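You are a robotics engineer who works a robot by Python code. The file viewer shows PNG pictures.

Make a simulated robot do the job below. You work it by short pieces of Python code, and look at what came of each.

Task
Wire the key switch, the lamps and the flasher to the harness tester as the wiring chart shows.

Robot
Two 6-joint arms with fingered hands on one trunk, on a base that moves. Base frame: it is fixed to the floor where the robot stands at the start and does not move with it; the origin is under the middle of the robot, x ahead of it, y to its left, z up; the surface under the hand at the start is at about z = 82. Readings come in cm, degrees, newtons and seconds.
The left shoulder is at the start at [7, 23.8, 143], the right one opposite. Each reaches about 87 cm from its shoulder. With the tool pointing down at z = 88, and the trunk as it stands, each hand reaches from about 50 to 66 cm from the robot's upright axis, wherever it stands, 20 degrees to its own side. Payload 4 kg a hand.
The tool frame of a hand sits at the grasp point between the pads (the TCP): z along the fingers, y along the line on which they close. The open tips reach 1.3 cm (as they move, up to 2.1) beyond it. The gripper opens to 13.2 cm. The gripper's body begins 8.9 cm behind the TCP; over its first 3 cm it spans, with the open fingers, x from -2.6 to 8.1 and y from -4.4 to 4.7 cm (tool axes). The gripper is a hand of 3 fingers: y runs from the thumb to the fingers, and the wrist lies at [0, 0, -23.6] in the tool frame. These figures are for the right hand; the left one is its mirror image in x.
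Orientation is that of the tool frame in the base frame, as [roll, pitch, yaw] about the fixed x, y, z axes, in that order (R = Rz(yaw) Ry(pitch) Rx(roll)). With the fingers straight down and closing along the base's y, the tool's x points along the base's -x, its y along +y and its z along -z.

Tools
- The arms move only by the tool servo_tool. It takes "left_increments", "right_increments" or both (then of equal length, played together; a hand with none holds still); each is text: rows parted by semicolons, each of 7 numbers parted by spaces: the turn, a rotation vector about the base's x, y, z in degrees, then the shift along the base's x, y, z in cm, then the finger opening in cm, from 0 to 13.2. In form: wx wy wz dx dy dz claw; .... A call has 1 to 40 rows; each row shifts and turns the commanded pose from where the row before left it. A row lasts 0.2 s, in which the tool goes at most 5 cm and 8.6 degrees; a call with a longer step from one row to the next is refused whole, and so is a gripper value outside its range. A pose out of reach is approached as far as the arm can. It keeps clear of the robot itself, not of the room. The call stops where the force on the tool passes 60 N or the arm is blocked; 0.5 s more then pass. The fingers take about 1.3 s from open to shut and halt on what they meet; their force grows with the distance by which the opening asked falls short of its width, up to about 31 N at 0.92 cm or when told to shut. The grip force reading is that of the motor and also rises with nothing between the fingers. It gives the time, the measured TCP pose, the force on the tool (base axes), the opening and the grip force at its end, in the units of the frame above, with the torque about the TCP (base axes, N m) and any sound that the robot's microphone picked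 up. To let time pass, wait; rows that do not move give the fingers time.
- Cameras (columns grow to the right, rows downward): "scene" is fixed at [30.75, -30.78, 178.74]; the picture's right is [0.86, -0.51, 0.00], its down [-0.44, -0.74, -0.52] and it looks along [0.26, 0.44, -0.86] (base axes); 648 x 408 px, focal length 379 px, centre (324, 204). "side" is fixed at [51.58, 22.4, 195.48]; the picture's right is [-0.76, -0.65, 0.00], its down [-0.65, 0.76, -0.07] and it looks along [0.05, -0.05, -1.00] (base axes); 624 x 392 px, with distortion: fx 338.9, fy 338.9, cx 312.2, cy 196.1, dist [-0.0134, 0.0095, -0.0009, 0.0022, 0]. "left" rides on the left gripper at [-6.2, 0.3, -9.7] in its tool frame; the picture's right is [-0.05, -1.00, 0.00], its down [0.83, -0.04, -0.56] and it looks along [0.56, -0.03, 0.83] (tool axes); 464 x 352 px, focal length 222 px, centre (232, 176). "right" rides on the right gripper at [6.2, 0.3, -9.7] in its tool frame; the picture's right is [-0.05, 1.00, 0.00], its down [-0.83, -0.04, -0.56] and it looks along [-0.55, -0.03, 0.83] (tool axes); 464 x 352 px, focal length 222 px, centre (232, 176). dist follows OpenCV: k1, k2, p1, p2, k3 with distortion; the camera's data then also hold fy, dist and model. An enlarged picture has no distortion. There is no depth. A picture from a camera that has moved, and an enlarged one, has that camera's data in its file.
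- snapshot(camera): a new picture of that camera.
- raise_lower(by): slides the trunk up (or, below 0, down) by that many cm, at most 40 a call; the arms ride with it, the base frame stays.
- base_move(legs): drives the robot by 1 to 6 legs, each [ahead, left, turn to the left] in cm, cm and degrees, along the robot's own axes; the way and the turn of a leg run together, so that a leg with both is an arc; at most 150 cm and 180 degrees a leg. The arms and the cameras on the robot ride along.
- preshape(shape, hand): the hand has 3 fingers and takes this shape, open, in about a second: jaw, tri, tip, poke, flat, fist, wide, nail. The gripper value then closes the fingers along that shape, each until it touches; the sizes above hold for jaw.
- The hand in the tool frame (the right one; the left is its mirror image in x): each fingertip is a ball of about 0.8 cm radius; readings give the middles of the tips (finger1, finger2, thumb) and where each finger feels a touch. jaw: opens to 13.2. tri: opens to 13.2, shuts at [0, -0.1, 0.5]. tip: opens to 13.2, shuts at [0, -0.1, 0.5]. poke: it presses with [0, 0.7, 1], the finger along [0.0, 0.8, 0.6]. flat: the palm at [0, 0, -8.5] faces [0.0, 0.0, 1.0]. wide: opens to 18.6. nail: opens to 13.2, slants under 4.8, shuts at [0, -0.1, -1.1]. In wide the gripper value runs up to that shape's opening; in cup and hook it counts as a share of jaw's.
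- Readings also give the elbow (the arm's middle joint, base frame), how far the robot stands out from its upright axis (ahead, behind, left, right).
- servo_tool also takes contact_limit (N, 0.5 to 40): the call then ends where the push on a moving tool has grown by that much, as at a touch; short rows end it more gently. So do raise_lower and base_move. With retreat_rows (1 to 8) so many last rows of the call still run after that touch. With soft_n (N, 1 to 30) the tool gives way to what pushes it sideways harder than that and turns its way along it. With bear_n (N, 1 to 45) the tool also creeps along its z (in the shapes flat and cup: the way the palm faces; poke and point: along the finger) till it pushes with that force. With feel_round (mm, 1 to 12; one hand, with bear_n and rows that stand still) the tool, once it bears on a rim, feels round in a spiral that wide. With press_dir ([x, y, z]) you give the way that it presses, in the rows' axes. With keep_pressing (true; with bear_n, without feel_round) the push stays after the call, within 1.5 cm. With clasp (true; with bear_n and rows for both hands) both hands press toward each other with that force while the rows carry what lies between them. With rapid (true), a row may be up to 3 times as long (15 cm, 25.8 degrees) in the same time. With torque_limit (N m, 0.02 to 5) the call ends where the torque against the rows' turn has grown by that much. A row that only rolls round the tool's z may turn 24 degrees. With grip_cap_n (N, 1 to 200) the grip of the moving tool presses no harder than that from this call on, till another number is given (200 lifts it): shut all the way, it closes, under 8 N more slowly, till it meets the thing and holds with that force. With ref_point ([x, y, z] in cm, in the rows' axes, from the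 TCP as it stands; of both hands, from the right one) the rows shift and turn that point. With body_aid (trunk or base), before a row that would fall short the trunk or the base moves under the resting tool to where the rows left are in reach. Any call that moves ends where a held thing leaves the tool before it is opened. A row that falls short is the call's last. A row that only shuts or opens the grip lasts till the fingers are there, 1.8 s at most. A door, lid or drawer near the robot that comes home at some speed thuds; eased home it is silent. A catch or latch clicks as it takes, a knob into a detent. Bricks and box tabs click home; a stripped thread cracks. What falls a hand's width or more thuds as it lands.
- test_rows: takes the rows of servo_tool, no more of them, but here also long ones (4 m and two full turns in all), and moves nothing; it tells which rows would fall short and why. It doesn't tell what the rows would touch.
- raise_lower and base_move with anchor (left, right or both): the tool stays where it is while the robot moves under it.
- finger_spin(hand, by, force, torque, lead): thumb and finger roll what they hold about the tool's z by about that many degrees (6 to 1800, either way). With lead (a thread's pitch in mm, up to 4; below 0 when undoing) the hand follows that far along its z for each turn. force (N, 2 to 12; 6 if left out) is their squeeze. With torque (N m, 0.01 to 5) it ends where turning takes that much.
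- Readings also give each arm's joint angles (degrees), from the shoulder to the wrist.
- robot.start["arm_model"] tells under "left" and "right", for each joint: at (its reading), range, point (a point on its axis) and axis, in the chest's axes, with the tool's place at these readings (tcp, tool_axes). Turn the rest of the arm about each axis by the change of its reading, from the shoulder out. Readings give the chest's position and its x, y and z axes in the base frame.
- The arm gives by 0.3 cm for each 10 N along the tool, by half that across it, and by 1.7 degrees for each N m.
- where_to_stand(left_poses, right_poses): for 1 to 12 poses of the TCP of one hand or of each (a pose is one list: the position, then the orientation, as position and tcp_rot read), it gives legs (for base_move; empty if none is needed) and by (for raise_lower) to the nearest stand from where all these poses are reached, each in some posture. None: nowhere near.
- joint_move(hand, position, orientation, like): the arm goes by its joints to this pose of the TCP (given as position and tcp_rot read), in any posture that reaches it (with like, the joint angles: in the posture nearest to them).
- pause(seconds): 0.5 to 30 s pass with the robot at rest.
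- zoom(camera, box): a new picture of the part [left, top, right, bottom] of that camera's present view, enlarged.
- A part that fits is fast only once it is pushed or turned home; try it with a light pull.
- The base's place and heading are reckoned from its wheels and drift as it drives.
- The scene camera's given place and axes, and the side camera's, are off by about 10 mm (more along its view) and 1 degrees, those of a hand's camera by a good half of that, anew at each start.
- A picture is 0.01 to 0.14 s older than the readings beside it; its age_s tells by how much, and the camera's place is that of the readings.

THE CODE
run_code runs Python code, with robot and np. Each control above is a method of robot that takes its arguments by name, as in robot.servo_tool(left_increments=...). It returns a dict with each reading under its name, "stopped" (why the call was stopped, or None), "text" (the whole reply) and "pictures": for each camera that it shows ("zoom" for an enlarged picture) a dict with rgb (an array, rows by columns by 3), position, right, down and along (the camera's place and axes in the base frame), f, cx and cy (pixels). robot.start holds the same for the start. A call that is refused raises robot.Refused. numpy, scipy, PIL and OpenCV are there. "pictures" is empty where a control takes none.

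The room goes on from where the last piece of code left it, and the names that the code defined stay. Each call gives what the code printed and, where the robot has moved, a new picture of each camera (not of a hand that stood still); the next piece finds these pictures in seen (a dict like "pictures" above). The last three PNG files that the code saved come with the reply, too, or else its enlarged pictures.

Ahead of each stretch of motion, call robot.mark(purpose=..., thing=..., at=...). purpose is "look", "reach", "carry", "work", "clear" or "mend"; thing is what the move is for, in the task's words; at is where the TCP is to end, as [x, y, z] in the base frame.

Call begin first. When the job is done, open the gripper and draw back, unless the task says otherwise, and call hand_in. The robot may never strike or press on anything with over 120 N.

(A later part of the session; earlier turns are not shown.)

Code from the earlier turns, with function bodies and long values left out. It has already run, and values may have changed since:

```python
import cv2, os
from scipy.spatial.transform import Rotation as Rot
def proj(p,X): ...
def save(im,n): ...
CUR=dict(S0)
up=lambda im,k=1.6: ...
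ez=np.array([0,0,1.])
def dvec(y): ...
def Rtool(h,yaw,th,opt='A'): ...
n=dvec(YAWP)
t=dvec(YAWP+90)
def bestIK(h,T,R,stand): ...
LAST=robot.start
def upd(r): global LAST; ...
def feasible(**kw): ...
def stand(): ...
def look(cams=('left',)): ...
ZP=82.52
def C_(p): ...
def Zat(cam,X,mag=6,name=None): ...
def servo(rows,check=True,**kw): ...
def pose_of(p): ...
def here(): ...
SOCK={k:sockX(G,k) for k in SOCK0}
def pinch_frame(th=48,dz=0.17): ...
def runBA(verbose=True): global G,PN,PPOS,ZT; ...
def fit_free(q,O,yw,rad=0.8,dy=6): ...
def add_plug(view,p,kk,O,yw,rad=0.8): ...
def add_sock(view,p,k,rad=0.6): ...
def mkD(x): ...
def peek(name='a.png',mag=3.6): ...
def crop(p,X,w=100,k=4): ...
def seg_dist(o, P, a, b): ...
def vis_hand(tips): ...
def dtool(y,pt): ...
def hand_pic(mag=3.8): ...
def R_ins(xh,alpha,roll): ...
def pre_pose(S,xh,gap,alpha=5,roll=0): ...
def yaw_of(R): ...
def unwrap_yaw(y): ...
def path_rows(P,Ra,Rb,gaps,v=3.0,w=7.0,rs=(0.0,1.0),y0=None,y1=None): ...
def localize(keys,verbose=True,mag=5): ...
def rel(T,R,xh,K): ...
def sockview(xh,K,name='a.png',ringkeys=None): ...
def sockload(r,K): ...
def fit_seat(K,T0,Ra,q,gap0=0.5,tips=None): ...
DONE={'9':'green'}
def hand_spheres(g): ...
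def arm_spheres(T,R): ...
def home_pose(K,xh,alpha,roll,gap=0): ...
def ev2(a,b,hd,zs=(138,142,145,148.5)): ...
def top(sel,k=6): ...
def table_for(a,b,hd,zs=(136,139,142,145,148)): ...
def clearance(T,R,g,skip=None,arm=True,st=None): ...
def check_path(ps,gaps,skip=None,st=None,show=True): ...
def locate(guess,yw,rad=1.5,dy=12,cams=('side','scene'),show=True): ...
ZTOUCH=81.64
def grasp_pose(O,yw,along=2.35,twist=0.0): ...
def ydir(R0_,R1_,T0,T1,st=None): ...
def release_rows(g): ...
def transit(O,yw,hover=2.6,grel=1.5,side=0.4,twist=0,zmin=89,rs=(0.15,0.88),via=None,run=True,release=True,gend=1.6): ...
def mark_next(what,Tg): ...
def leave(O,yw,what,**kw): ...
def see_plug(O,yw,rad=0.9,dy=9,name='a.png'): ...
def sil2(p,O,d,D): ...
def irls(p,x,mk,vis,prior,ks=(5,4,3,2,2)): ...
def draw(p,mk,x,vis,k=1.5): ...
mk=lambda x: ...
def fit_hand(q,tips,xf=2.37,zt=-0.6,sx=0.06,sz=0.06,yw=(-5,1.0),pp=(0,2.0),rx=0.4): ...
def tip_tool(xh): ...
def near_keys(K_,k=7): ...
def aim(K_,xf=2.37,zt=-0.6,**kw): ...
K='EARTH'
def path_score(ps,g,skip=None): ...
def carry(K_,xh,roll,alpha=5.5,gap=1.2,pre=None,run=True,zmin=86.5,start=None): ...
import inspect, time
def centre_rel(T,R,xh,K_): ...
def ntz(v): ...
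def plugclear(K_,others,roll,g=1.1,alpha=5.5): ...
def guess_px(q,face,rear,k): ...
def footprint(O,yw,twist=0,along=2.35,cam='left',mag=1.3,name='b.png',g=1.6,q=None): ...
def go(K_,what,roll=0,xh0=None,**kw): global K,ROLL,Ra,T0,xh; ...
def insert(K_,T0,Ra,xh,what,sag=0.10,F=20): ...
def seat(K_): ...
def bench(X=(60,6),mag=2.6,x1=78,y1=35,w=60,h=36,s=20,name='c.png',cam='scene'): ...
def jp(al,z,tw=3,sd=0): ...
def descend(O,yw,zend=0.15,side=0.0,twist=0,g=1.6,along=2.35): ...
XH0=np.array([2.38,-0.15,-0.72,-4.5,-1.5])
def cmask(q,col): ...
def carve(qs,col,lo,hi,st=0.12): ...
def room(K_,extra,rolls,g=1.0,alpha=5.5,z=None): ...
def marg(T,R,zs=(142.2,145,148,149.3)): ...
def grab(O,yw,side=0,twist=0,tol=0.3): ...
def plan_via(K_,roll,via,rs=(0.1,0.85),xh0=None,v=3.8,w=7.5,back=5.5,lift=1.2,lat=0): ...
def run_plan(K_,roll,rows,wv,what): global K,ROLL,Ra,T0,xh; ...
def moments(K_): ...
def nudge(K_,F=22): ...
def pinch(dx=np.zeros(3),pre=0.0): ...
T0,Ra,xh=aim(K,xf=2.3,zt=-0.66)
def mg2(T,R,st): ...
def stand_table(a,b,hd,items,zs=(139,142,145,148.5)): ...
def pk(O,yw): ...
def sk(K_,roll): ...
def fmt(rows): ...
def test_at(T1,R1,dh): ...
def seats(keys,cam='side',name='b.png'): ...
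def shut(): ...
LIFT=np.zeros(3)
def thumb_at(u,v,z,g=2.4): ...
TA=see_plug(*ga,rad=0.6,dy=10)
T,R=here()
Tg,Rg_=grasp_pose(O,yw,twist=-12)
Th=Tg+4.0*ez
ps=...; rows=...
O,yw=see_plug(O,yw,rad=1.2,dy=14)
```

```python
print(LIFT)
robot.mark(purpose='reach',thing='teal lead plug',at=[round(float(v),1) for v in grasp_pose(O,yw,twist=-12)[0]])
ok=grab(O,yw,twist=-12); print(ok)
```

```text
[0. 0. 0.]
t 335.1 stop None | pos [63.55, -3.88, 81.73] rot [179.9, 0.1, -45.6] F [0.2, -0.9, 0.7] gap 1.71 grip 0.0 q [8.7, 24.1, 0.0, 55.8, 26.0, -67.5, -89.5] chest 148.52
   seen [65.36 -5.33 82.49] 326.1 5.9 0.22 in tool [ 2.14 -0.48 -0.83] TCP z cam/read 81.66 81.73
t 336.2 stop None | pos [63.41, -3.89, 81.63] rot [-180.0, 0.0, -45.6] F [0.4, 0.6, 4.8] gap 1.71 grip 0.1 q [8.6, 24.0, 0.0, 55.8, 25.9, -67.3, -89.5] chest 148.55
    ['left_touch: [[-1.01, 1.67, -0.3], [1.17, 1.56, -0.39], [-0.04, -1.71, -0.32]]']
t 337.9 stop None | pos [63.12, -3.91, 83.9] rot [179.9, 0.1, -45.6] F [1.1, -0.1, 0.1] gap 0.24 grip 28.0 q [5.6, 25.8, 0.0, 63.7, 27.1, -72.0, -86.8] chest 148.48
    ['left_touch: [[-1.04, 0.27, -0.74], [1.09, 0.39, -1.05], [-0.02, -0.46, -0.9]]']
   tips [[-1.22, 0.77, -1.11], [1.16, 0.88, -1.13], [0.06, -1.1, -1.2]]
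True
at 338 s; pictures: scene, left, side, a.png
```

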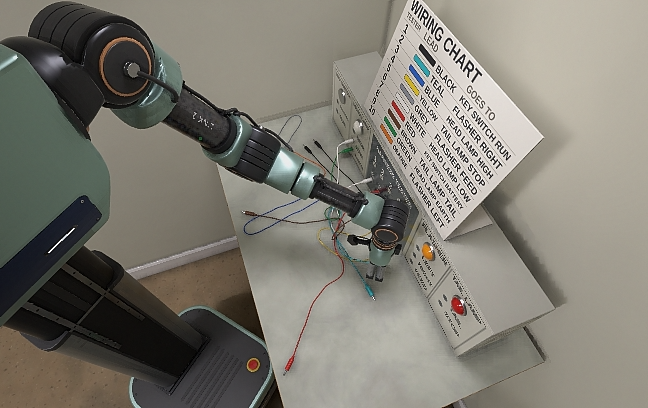

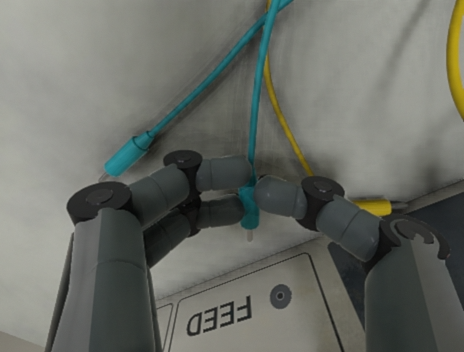

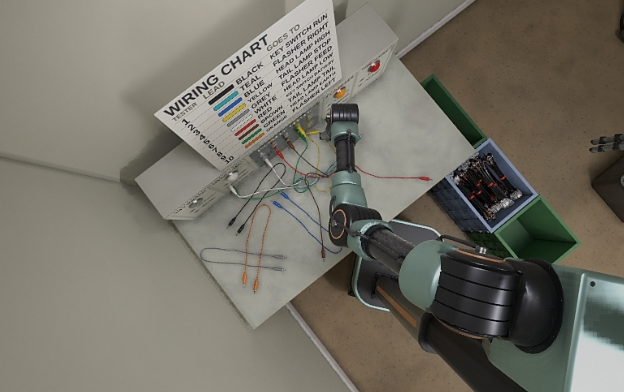

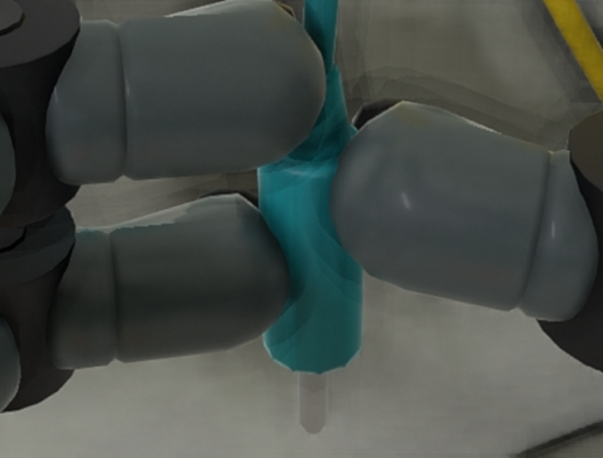

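```python
look(('scene','side'))
q=Zat('side',np.array([62,8,85.]),4.5); save(up(q['rgb'],2),'a.png')
q=Zat('scene',np.array([62,8,85.]),3.5); save(up(q['rgb'],2),'b.png')
r=carry('2',XH0,0,run=False)
T,R=here(); P=np.cumsum(np.array(r)[:,3:6],0)+T; print(P.round(1))
```

```text
   plan (7, 0, 89.0, (0.03, 0.8))
   path 11 rows {'panel': 3.2, 'chart': 3.8, 'wall': 18.2, 'table': 3.0, 'lamp': 5.8, 'plugs': 2.4, 'ik': 15.9, 'jump': 12}
[[63.4 -3.7 84.7]
 [63.3 -2.9 86.3]
 [63.2 -0.5 88.4]
 [63.1  2.2 89.8]
 [62.9  5.1 91.2]
 [62.8  7.9 92.5]
 [62.6 10.9 93.5]
 [64.7 12.9 93.7]
 [67.7 13.7 93.7]
 [69.6 13.7 93.8]
 [70.2 13.7 93.8]]
at 338 s; pictures: a.png, b.png
```

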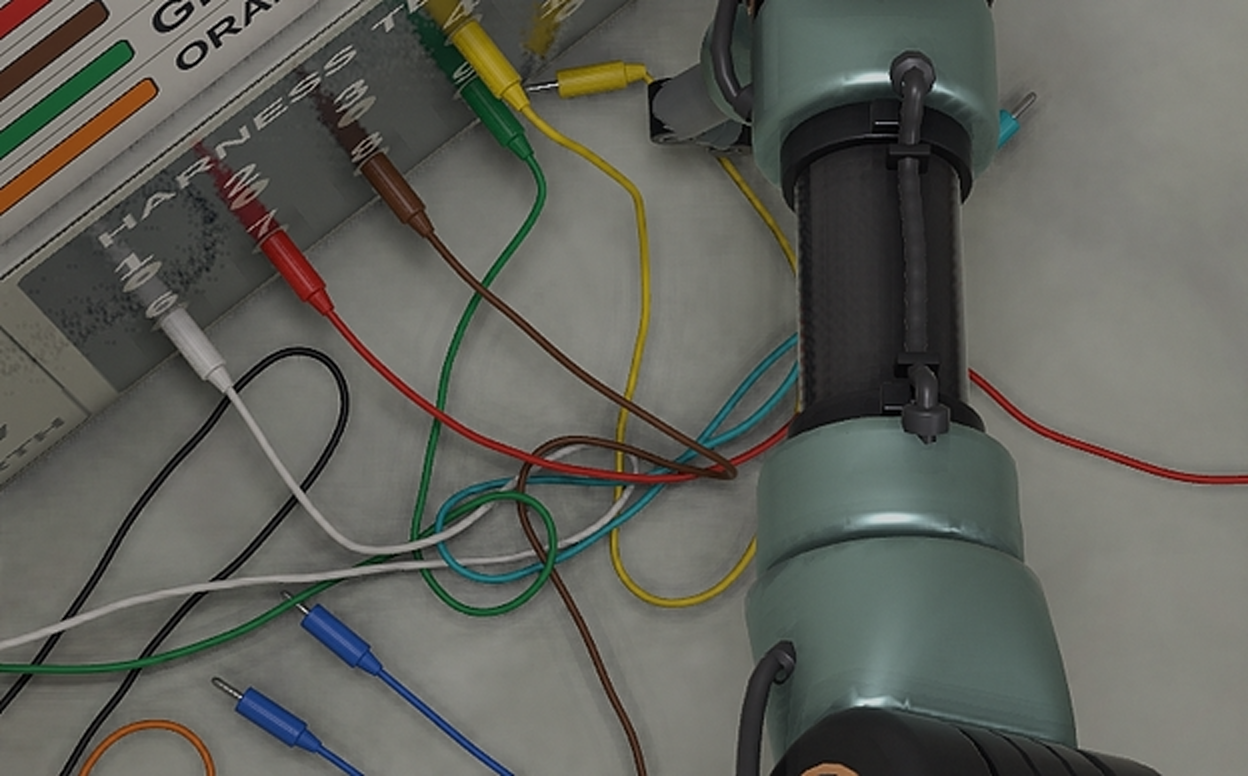

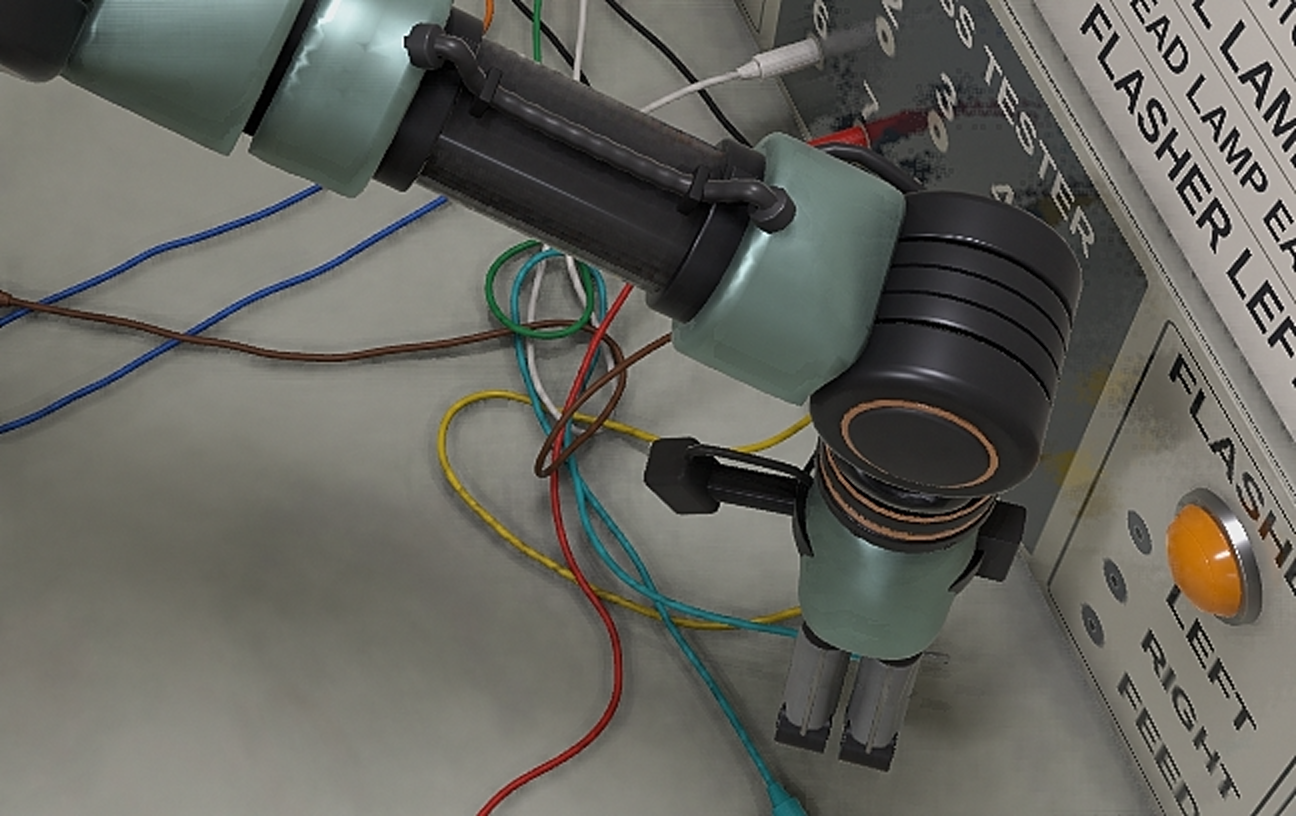

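```python
for via,back,lift in [([(62.6,-3.2,88),(61.3,-0.5,94.5),(61.0,5,96.5)],7,1.6),([(62.6,-3.2,88),(60.5,-0.5,93.5),(60.0,5,95.5)],7,1.2)]:
    rows,ps,wv=plan_via('2',0,via,rs=(0.05,0.7),back=back,lift=lift,lat=-1)
    print(feasible(left_increments=fmt(rows))); print(np.array([p[0] for p in ps]).round(1))
```

```text
path 12 rows {'panel': 3.2, 'chart': 4.0, 'wall': 18.6, 'table': 3.1, 'lamp': 5.8, 'plugs': 3.6, 'ik': -0.5, 'jump': 18}
(True, 'every row is in reach\nleft fingertips at the last pose, as now bent (base frame): [[68.7, 13.2, 94.7], [70.9, 12.5, 94.9], [70.3, 14.8, 94.9]]')
[[63.4 -3.9 84.1]
 [63.2 -3.8 84.8]
 [62.8 -3.5 86.8]
 [62.1 -2.6 90.2]
 [61.5 -1.3 93.5]
 [61.1  1.3 95.6]
 [61.   4.7 96.5]
 [61.2  8.2 96.4]
 [61.9 11.7 96. ]
 [63.9 14.  95.2]
 [67.4 13.9 94.3]
 [69.5 13.8 93.9]
 [70.2 13.7 93.8]]
   path 12 rows {'panel': 3.2, 'chart': 3.9, 'wall': 18.4, 'table': 3.1, 'lamp': 5.8, 'plugs': 3.8, 'ik': 3.6, 'jump': 15}
(True, 'every row is in reach\nleft fingertips at the last pose, as now bent (base frame): [[68.7, 13.2, 94.7], [71.0, 12.5, 94.9], [70.3, 14.7, 94.9]]')
[[63.4 -3.9 84.1]
 [63.3 -3.8 84.8]
 [62.9 -3.5 86.8]
 [61.9 -2.6 90. ]
 [60.7 -1.  93. ]
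 [60.2  1.8 94.8]
 [60.   5.2 95.5]
 [60.4  8.7 95.4]
 [61.5 12.  95.3]
 [64.  14.  94.9]
 [67.4 13.9 94.2]
 [69.5 13.8 93.9]
 [70.2 13.7 93.8]]
at 338 s; pictures: scene, side
```

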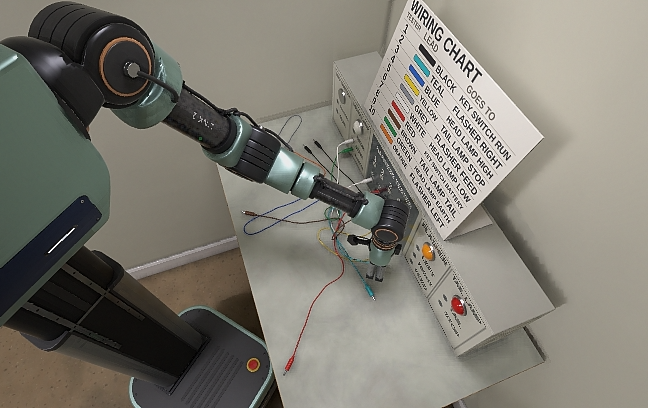

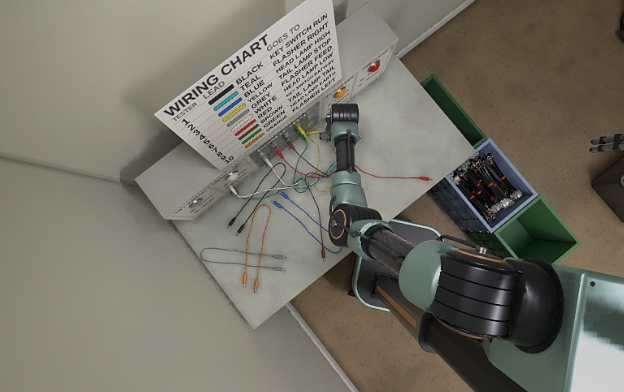

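```python
run_plan('2',0,rows,wv,'teal lead plug to tester socket 2')
look(('scene','side'))
q=Zat('scene',np.array([58,5,85.]),2.5); save(up(q['rgb'],2),'b.png')
```

```text
t 340.8 stop None | pos [70.11, 13.72, 93.52] rot [-179.6, -5.6, -15.3] F [0.1, -0.3, 0.0] gap 0.22 grip 27.7 q [-32.9, 66.0, 0.0, 86.1, 63.3, -51.6, -45.9] chest 148.48
    ['left_touch: [[-0.87, 0.2, -0.68], [1.15, 0.33, -0.96], [0.08, -0.51, -0.92]]']
rings ['2', '3', '1', '5'] corr [ 0.04  0.02 -0.07 -0.04 -0.03 -0.07] res 0.3
   in hand [ 2.45 -0.27 -0.84 -4.74 -3.56] (22, {0: -0.3, 1: -0.0, 2: 0.3, 3: -0.5, 4: 0.2, 6: -0.0, 7: -0.1}) tip rel [-1.15 -0.01 -0.21]
at 341 s; pictures: scene, left, side, a.png, b.png
```

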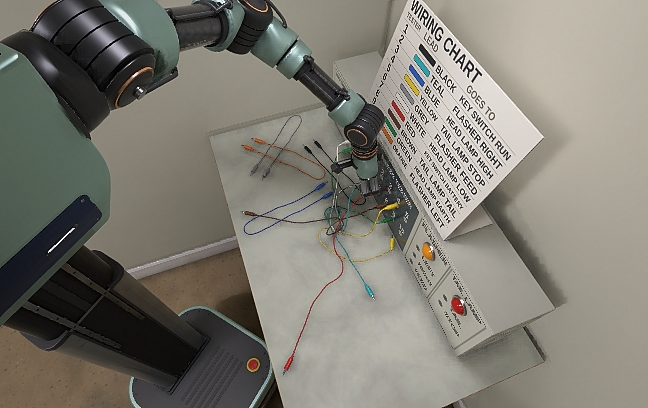

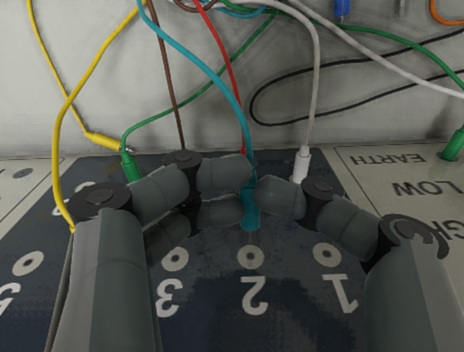

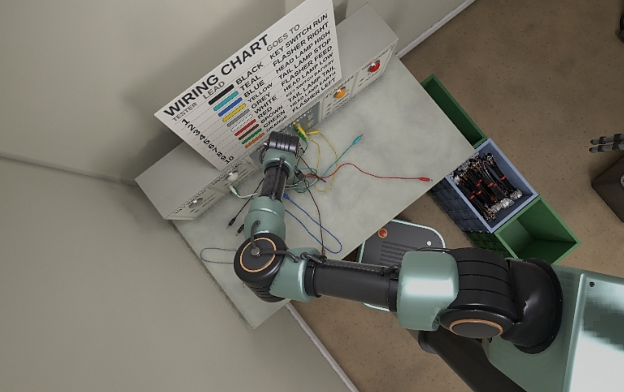

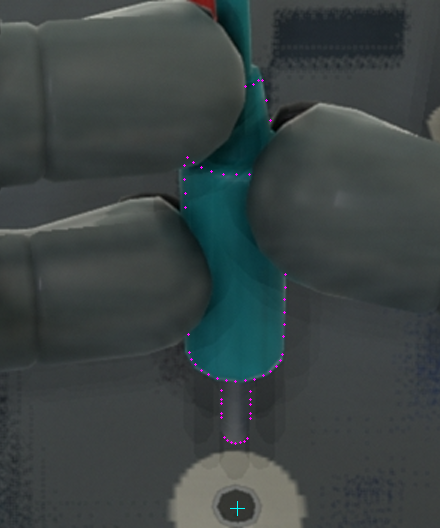

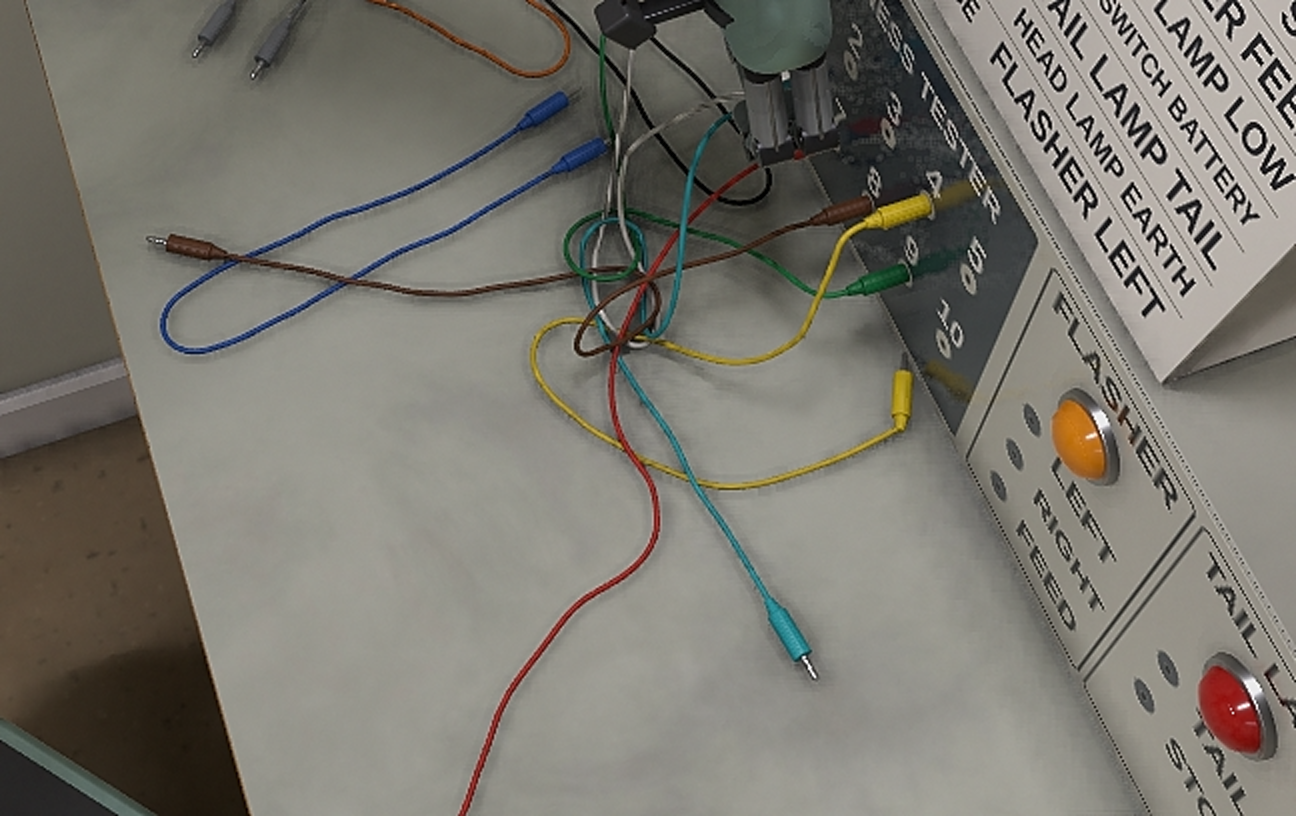

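```python
ok=insert(K,T0,Ra,xh,'teal lead plug into tester socket 2',sag=0.33,F=22); print(ok)
```

```text
tip [-1.15 -0.01 -0.21] centre [-4.96 -0.   -0.82] lateral after entry [ 0.   -0.01  0.94]
t 342.8 stop stopped in row 3 (left hand): the force on the tool changed by as much as was asked; the commanded pose now lies on the row's line, as far along as the tool got | pos [71.45, 13.47, 93.79] rot [-179.6, -5.6, -15.3] F [-0.8, 1.2, -0.4] gap 0.2 grip 28.2 q [-29.6, 64.9, 0.0, 83.4, 63.7, -53.6, -49.0] chest 148.48
    ['left_touch: [[-0.86, 0.17, -0.7], [1.12, 0.41, -0.92], [0.06, -0.49, -0.92]]', "stopped in row 3 (left hand): the force on the tool changed by as much as was asked; the commanded pose now lies on the row's line, as far along as the tool got"]
   load n,t,z [-1.   1.  -0.4]  moment at socket n,t,z [ 0.02 -0.   -0.02]
   depth 0.21 moved t,z -0.01 0.27
t 344.5 stop None | pos [72.69, 13.21, 94.34] rot [-179.6, -5.1, -15.0] F [-14.8, 4.2, -4.3] gap 0.0 grip 27.9 q [-24.8, 63.3, 0.0, 79.5, 64.4, -57.0, -53.1] chest 148.45
    ['left_touch: [[-0.95, 0.25, -0.67], [1.06, 0.24, -0.6], [0.23, -0.45, -0.6]]', 'heard: snap']
   load n,t,z [-15.3   1.5  -4.3]  moment at socket n,t,z [0.01 0.04 0.05]
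   depth 1.48 moved t,z -0.04 0.82
True
at 344 s; pictures: scene, left, side
```

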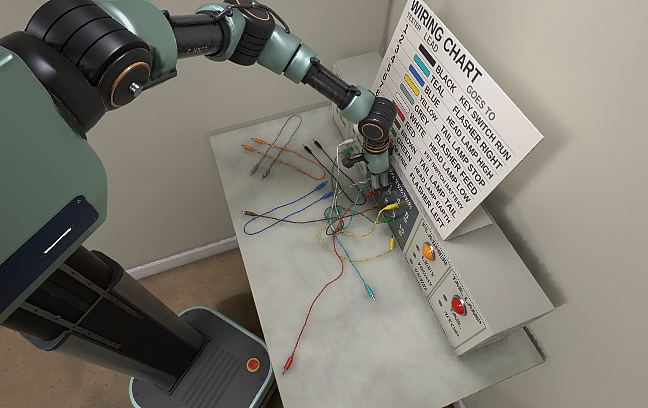

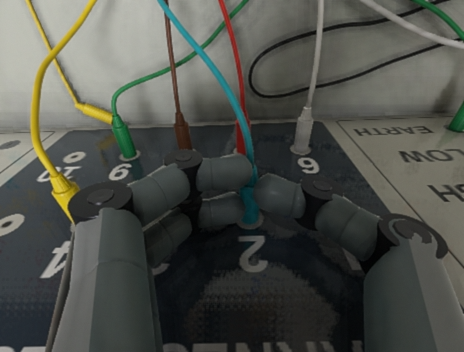

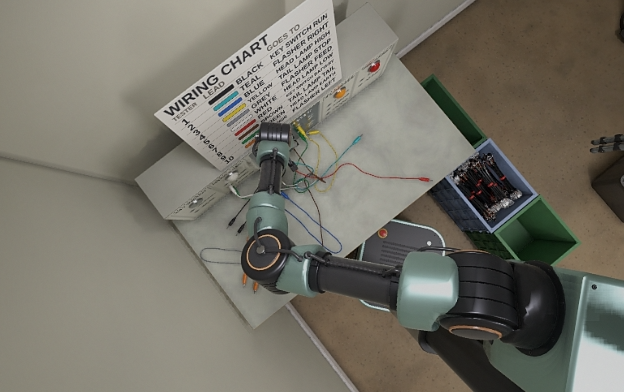

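```python
DONE['2']='teal'
look(('scene','side','left'))
bench((63,0),3.5,x1=76,y1=16,w=32,h=26,s=34,name='c.png',cam='side')
bench((63,0),3.2,x1=76,y1=16,w=32,h=26,s=34,name='b.png',cam='scene')
Oy,yy=locate(np.array([71.3,1.8,ZP]),48,rad=1.2,dy=12)
Ob,yb=locate(np.array([58.2,-10.2,ZP]),-95,rad=1.5,dy=14,show=False)
```

```text
   locate side [71.98  0.56 82.49] 51.3 5.4 0.51
   locate scene [71.98  0.53 82.49] 51.1 5.0 0.33
   locate side [58.18 -9.85 82.49] -92.2 5.0 0.24
   locate scene [58.18 -9.85 82.49] -92.5 5.5 0.19
at 344 s; pictures: c.png, b.png, l.png
```

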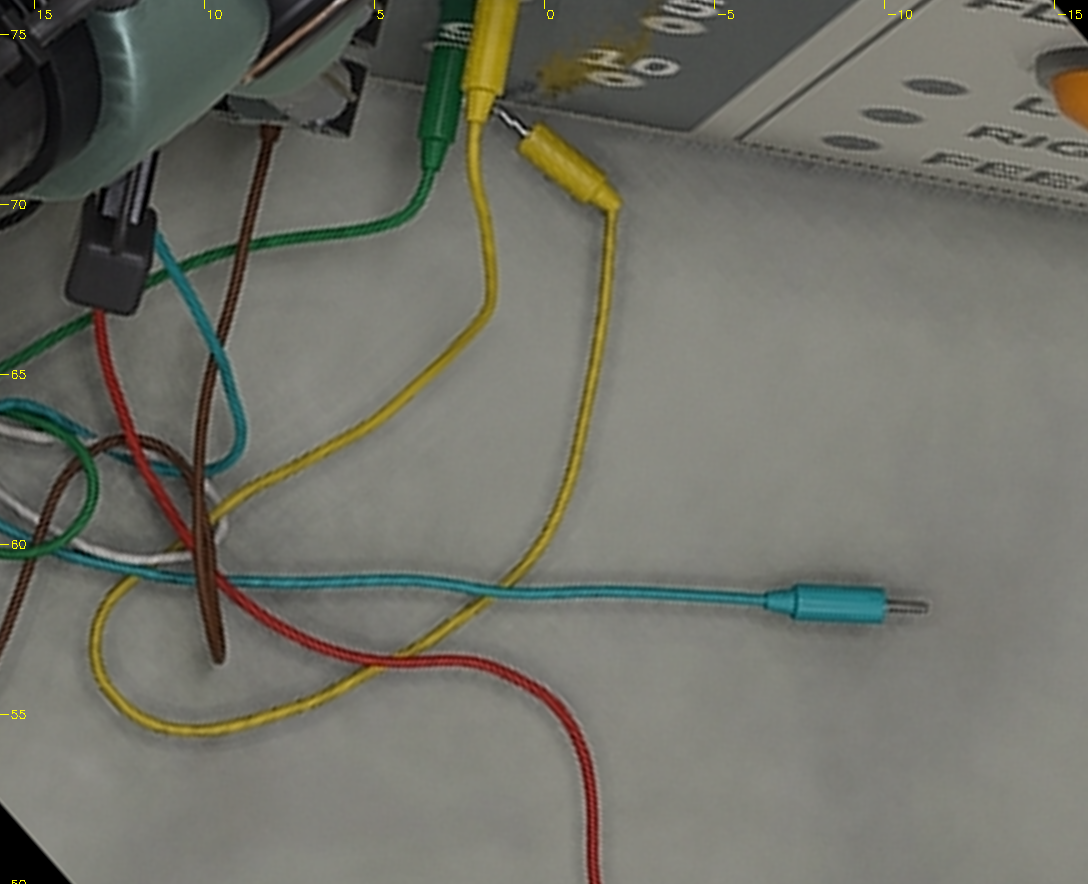

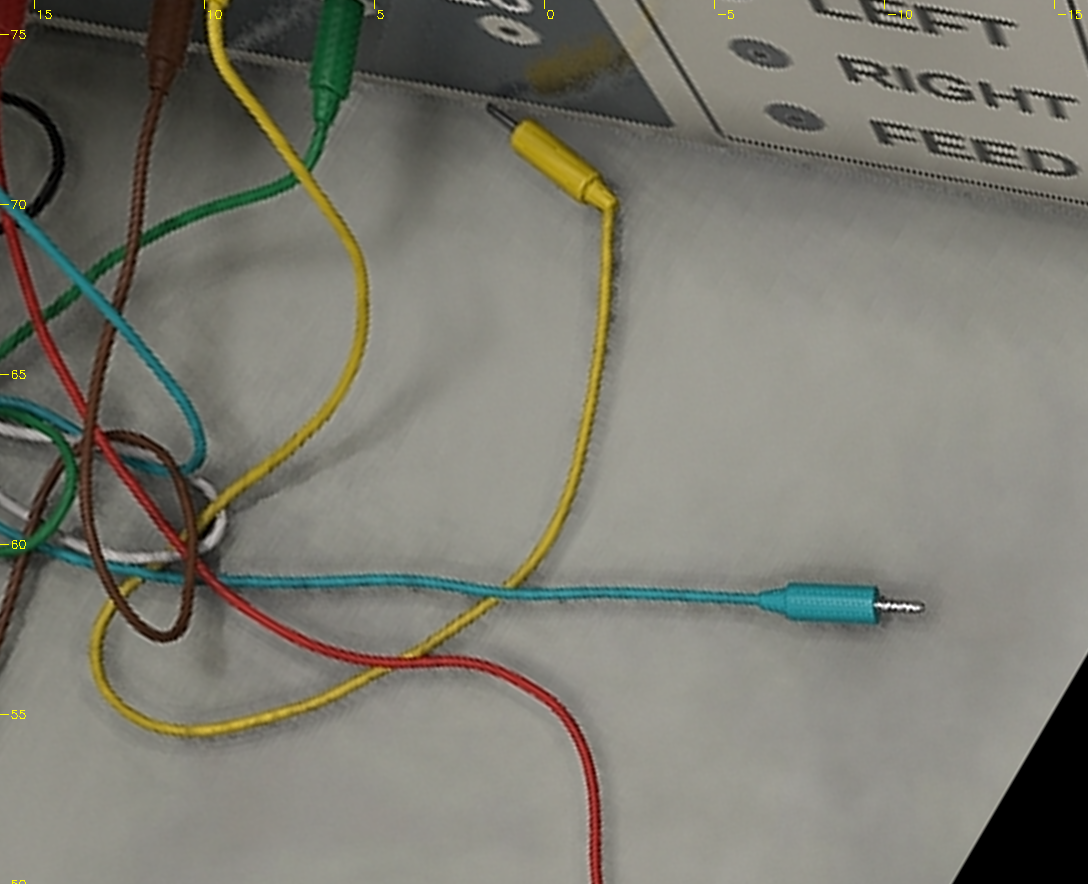

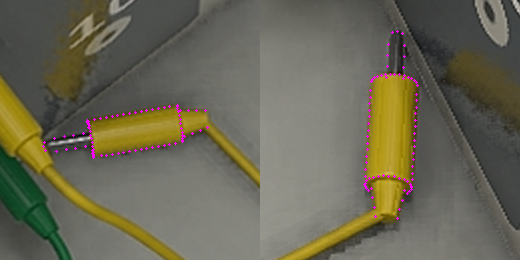

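```python
qs=[Zat('side',np.array([66,3,87.]),5),Zat('scene',np.array([66,3,87.]),5)]
try:
    g=carve(qs,'yellow',(60,-3,82),(71,10,96),0.15)
    for z in np.arange(83,96,1.5):
        m=abs(g[:,2]-z)<0.3
        if m.any(): print(z,g[m].mean(0).round(1),m.sum())
    m=(g[:,2]<82.9)&(g[:,1]<0)
    for x in (62,63,64,65,66,67,68,69):
        mm=m&(abs(g[:,0]-x)<0.2); print(x,g[mm].mean(0).round(2))
except Exception as e: print(e)
for P,yaw,gp in [((65.8,-2.0),35,2.4),((65.8,-2.0),35,0.2),((65.4,-2.1),55,0.2),((61.3,-3.6),55,0.2),((65.3,-1.9),35,2.4)]:
    T=np.r_[P,ZTOUCH]; R=Rtool('left',yaw,0); print(P,yaw,gp,{k:round(float(v),1) for k,v in clearance(T,R,gp).items()},marg(T,R))
```

```text
83.0 [67.3  1.9 83. ] 568
84.5 [68.5  0.8 84.5] 393
86.0 [68.4  0.6 86. ] 197
87.5 [66.4  2.2 87.5] 52
89.0 [65.9  2.9 89. ] 38
90.5 [66.5  3.1 90.5] 52
92.0 [67.2  3.5 92. ] 63
93.5 [63.8  2.1 93.5] 283
95.0 [69.3  3.8 95. ] 302
62 [62.02 -0.86 82.26]
63 [63.   -1.09 82.19]
64 [64.04 -1.31 82.25]
65 [65.02 -1.5  82.21]
66 [66.   -1.66 82.26]
67 [67.06 -1.81 82.28]
68 [68.02 -1.87 82.33]
69 [69.   -1.94 82.34]
(65.8, -2.0) 35 2.4 {'panel': 0.4, 'chart': 1.3, 'wall': 39.0, 'table': 0.0, 'lamp': 5.0, 'plugs': 3.9, 'ik': 27.9} [39, 40, 30, 24]
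(65.8, -2.0) 35 0.2 {'panel': 0.6, 'chart': 1.3, 'wall': 39.0, 'table': 0.0, 'lamp': 5.0, 'plugs': 3.9, 'ik': 27.9} [39, 40, 30, 24]
(65.4, -2.1) 55 0.2 {'panel': 0.5, 'chart': 1.7, 'wall': 38.8, 'table': 0.0, 'lamp': 5.2, 'plugs': 4.5, 'ik': 29.1} [39, 41, 31, 26]
(61.3, -3.6) 55 0.2 {'panel': 4.2, 'chart': 5.2, 'wall': 37.9, 'table': 0.0, 'lamp': 6.8, 'plugs': 8.2, 'ik': 38.9} [36, 41, 40, 36]
(65.3, -1.9) 35 2.4 {'panel': 0.9, 'chart': 1.8, 'wall': 38.5, 'table': 0.0, 'lamp': 5.3, 'plugs': 4.1, 'ik': 29.8} [39, 41, 31, 26]
at 344 s; pictures: 1032_zoom.png, 1033_zoom.png
```

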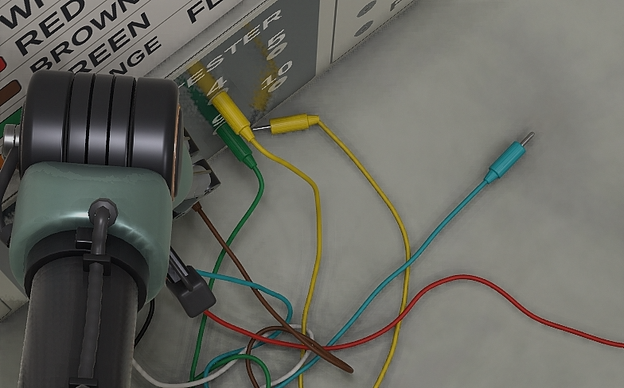

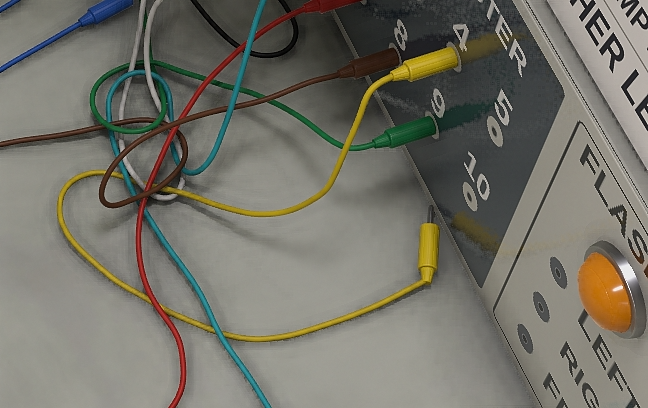

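```python
Ov=np.array([65.3,-1.95,ZP])+2.35*dvec(35)
via=[(62.5,9,96.0),(60.5,1,94.0),(62.3,-3.0,89.0),(64.7,-2.4,85.6)]
rows,Tg=transit(Ov,35,hover=2.0,grel=1.5,side=0,via=via,run=False,gend=2.4,rs=(0.25,0.85))
print(feasible(left_increments=fmt(rows))[0])
leave(Ov,35,'yellow lead cord',hover=2.0,grel=1.5,side=0,via=via,gend=2.4,rs=(0.25,0.85))
time.sleep(0.5); look()
q=Zat('left',np.array([66,-1.7,82.2]),1.4); c=C_(q); im=up(q['rgb'],2).copy()
T,R=pose_of(q); print(T,LAST['left_fingertips'])
for tp in LAST['left_fingertips']:
    X=T+R@np.array(tp); X[2]=82.15
    pts=np.array([proj(c,X+0.72*dvec(a))*2 for a in range(0,360,15)]).astype(np.int32); cv2.polylines(im,[pts],True,(255,0,255),1)
save(im,'a.png')
```

```text
path 14 rows {'panel': 0.9, 'chart': 1.9, 'wall': 18.7, 'table': 2.0, 'lamp': 4.2, 'plugs': 3.8, 'ik': 3.0, 'jump': 14}
True
   path 14 rows {'panel': 0.9, 'chart': 1.9, 'wall': 18.7, 'table': 2.0, 'lamp': 4.2, 'plugs': 3.8, 'ik': 3.0, 'jump': 14}
   path 14 rows {'panel': 0.9, 'chart': 1.9, 'wall': 18.7, 'table': 2.0, 'lamp': 4.2, 'plugs': 3.8, 'ik': 3.0, 'jump': 14}
t 346.2 stop None | pos [67.97, 13.7, 96.14] rot [-179.3, -5.7, -15.2] F [-0.8, -1.1, -0.2] gap 1.46 grip 0.0 q [-56.2, 90.5, 0.0, 95.6, 72.3, -31.6, -26.2] chest 148.35
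    ["left hand out of reach, approached as far as the arm can: row 6 (row 6: the arm can't take that pose from this posture; short by 0.5 cm and 0.0 degrees)"]
[68.08 13.7  96.15] [[-1.23, 1.62, -1.06], [1.09, 1.61, -0.97], [-0.04, -1.6, -1.22]]
at 346 s; pictures: scene, right, left, side, a.png
```

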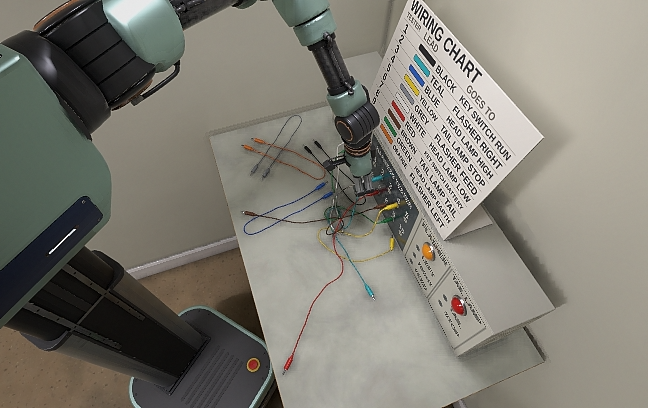

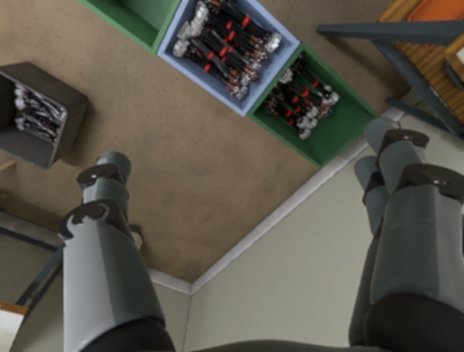

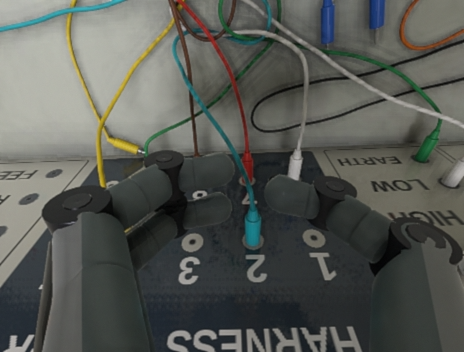

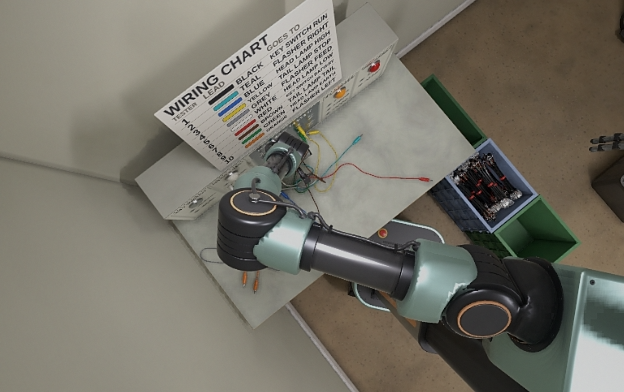

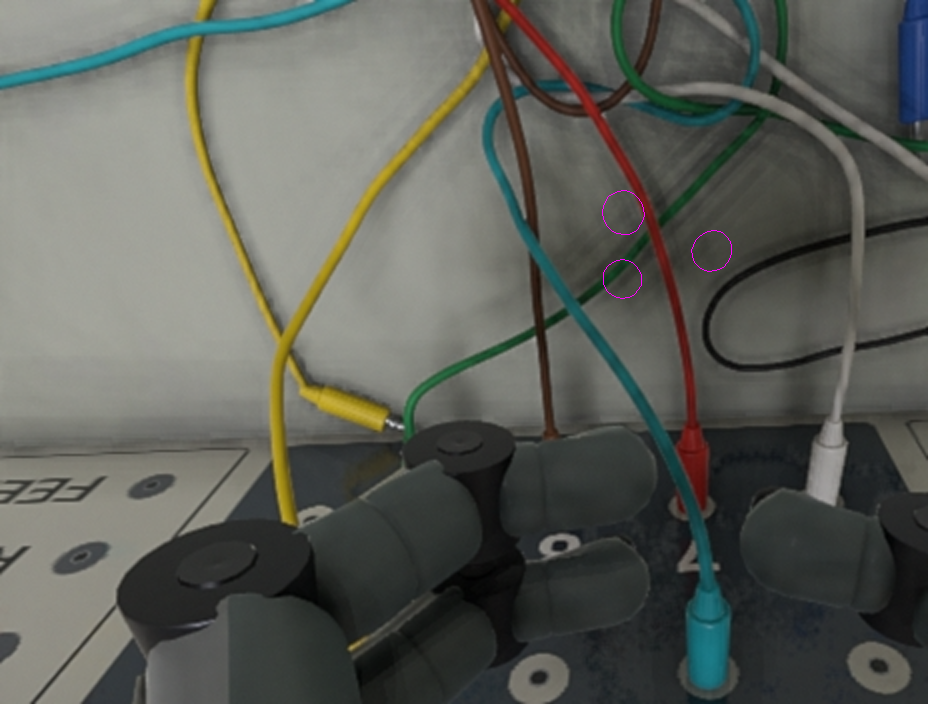

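```python
via=[(66.2,10.5,95.9),(63.0,5,94.8),(61.5,0.5,92.5),(62.5,-3.0,88.5),(64.7,-2.4,85.6)]
rows,Tg=transit(Ov,35,hover=2.0,grel=1.6,side=0,via=via,run=False,gend=2.4,rs=(0.15,0.85),release=False)
print(feasible(left_increments=fmt(rows)))
T,R=here(); 
for r_ in rows:
    T=T+np.array(r_[3:6]); R=Rot.from_rotvec(np.radians(r_[:3])).as_matrix()@R; s=bestIK('left',T,R,stand()); print(T.round(1),None if s is None else s[0].round(0))
```

```text
path 12 rows {'panel': 0.9, 'chart': 2.2, 'wall': 19.2, 'table': 2.0, 'lamp': 4.2, 'plugs': 3.0, 'ik': 3.6, 'jump': 11}
(True, 'every row is in reach\nleft fingertips at the last pose, as now bent (base frame): [[64.9, -3.9, 84.7], [66.9, -2.5, 84.6], [64.1, -0.6, 84.8]]')
[67.7 13.1 96.1] [-46.  80.   0.  95.  68. -42. -32.]
[66.7 11.4 96. ] [-39.  74.   0.  97.  62. -50. -33.]
[65.   8.6 95.6] [-30.  64.   0.  98.  54. -61. -30.]
[63.5  6.1 95.1] [-24.  55.   0.  99.  48. -70. -25.]
[62.6  4.1 94.5] [-19.  49.   0.  97.  44. -75. -20.]
[61.9  2.2 93.6] [-14.  43.   0.  95.  39. -79. -15.]
[61.5  0.5 92.5] [-10.  38.   0.  92.  36. -81. -11.]
[61.7 -1.5 90.9] [ -5.  34.   0.  86.  33. -81.  -7.]
[62.4 -3.  88.6] [ -0.  30.   0.  78.  30. -79.  -4.]
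[64.4 -2.5 86.1] [  4.  29.   0.  68.  31. -74.  -6.]
[65.2 -2.1 84.3] [  6.  29.   0.  61.  30. -71.  -9.]
[65.3 -2.  83.6] [  7.  28.   0.  59.  30. -69. -10.]
at 346 s; pictures: scene, side
```

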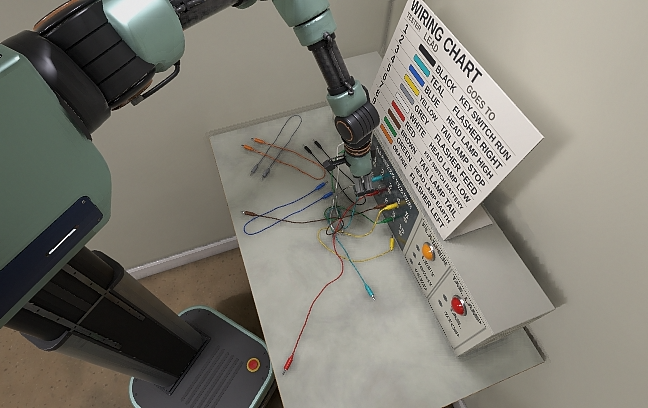

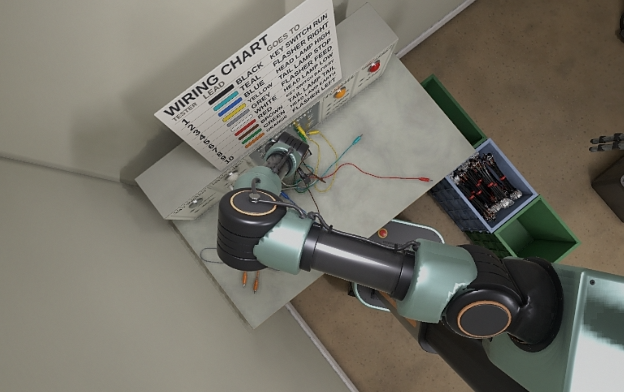

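```python
def tips_pic(X0,mag=1.4,name='a.png'):
    look(); q=Zat('left',np.array(X0,float),mag); c=C_(q); im=up(q['rgb'],2).copy(); T,R=pose_of(q); print(T,LAST['left_fingertips'])
    for tp in LAST['left_fingertips']:
        X=T+R@np.array(tp); X[2]=82.15
        pts=np.array([proj(c,X+0.72*dvec(a))*2 for a in range(0,360,15)]).astype(np.int32); cv2.polylines(im,[pts],True,(255,0,255),1)
    save(im,name)
robot.mark(purpose='reach',thing='yellow lead cord',at=[65.3,-1.95,81.6])
r=servo(rows); time.sleep(0.5); tips_pic([66,-1.7,82.2])
```

```text
t 349.0 stop None | pos [65.04, -1.97, 83.78] rot [179.8, -0.1, 35.0] F [0.1, -0.2, -0.4] gap 2.24 grip 0.1 q [5.6, 28.1, 0.0, 60.8, 29.8, -69.8, -8.6] chest 148.37
[65.09 -1.96 83.57] [[-1.22, 2.04, -1.08], [1.15, 2.04, -1.01], [0.01, -2.08, -1.18]]
at 349 s; pictures: scene, left, side, a.png
```

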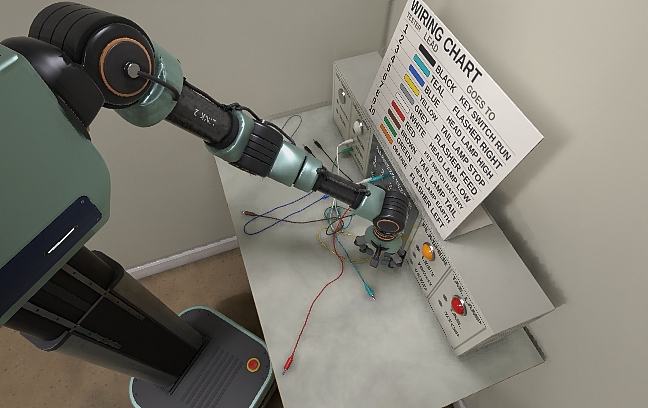

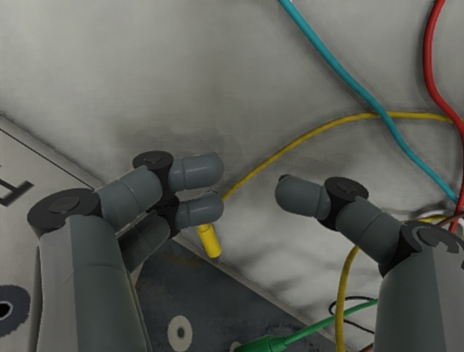

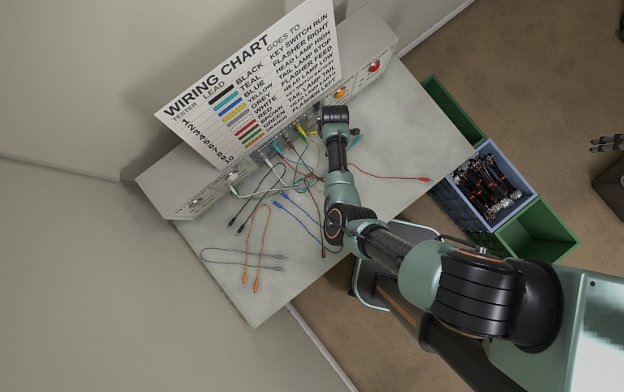

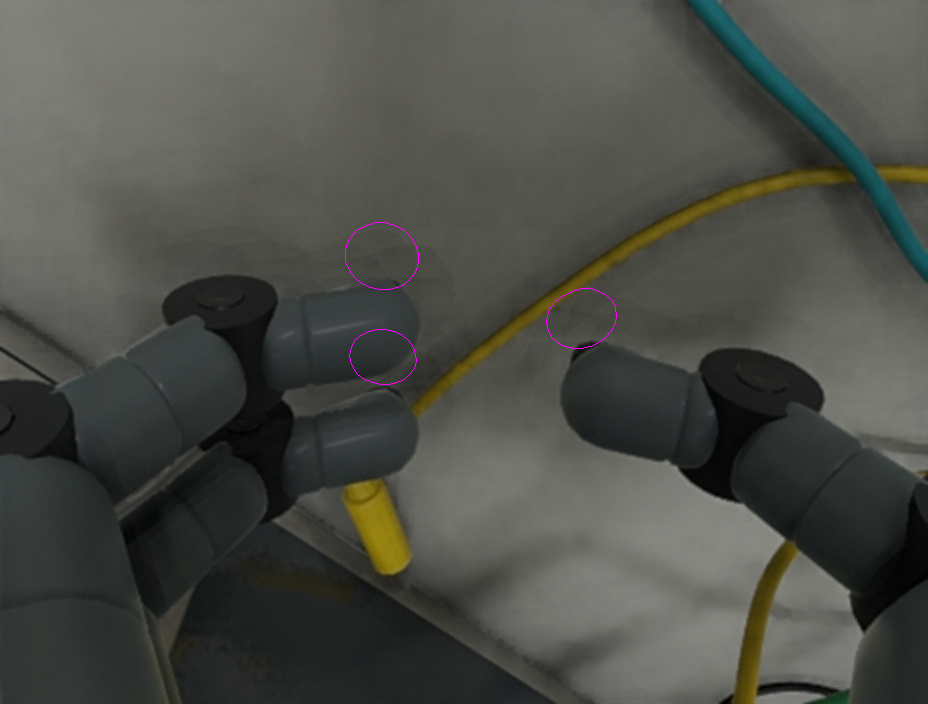

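```python
r=servo([[0,0,0,0.1,0.2,-0.8,2.4],[0,0,0,0.05,0.1,-0.7,2.4],[0,0,0,0,0,-0.32,2.4],[0,0,0,0,0,-0.1,2.4]])
r=servo([[0,0,0,0,0,0,2.4]]*3,bear_n=2)
tips_pic([66,-1.7,82.2])
```

```text
t 349.9 stop None | pos [65.18, -1.6, 81.79] rot [179.8, -0.2, 35.0] F [-0.6, 0.2, 0.2] gap 2.25 grip 0.1 q [7.5, 26.9, 0.0, 55.0, 29.2, -66.2, -11.0] chest 148.37
    ['left_touch: [-, [0.95, 1.53, -0.16], -]']
t 350.7 stop None | pos [65.22, -1.56, 81.74] rot [179.8, -0.2, 35.0] F [0.6, 0.3, 3.7] gap 2.42 grip 0.0 q [7.7, 26.9, 0.0, 54.6, 29.2, -66.0, -11.1] chest 148.37
    ['left_touch: [[-1.31, 1.54, -0.37], [0.99, 1.74, -0.3], [0.04, -2.06, -0.29]]']
[65.31 -1.77 81.74] [[-1.22, 2.04, -1.08], [1.23, 1.99, -0.97], [0.01, -2.08, -1.18]]
at 351 s; pictures: scene, left, side, a.png
```

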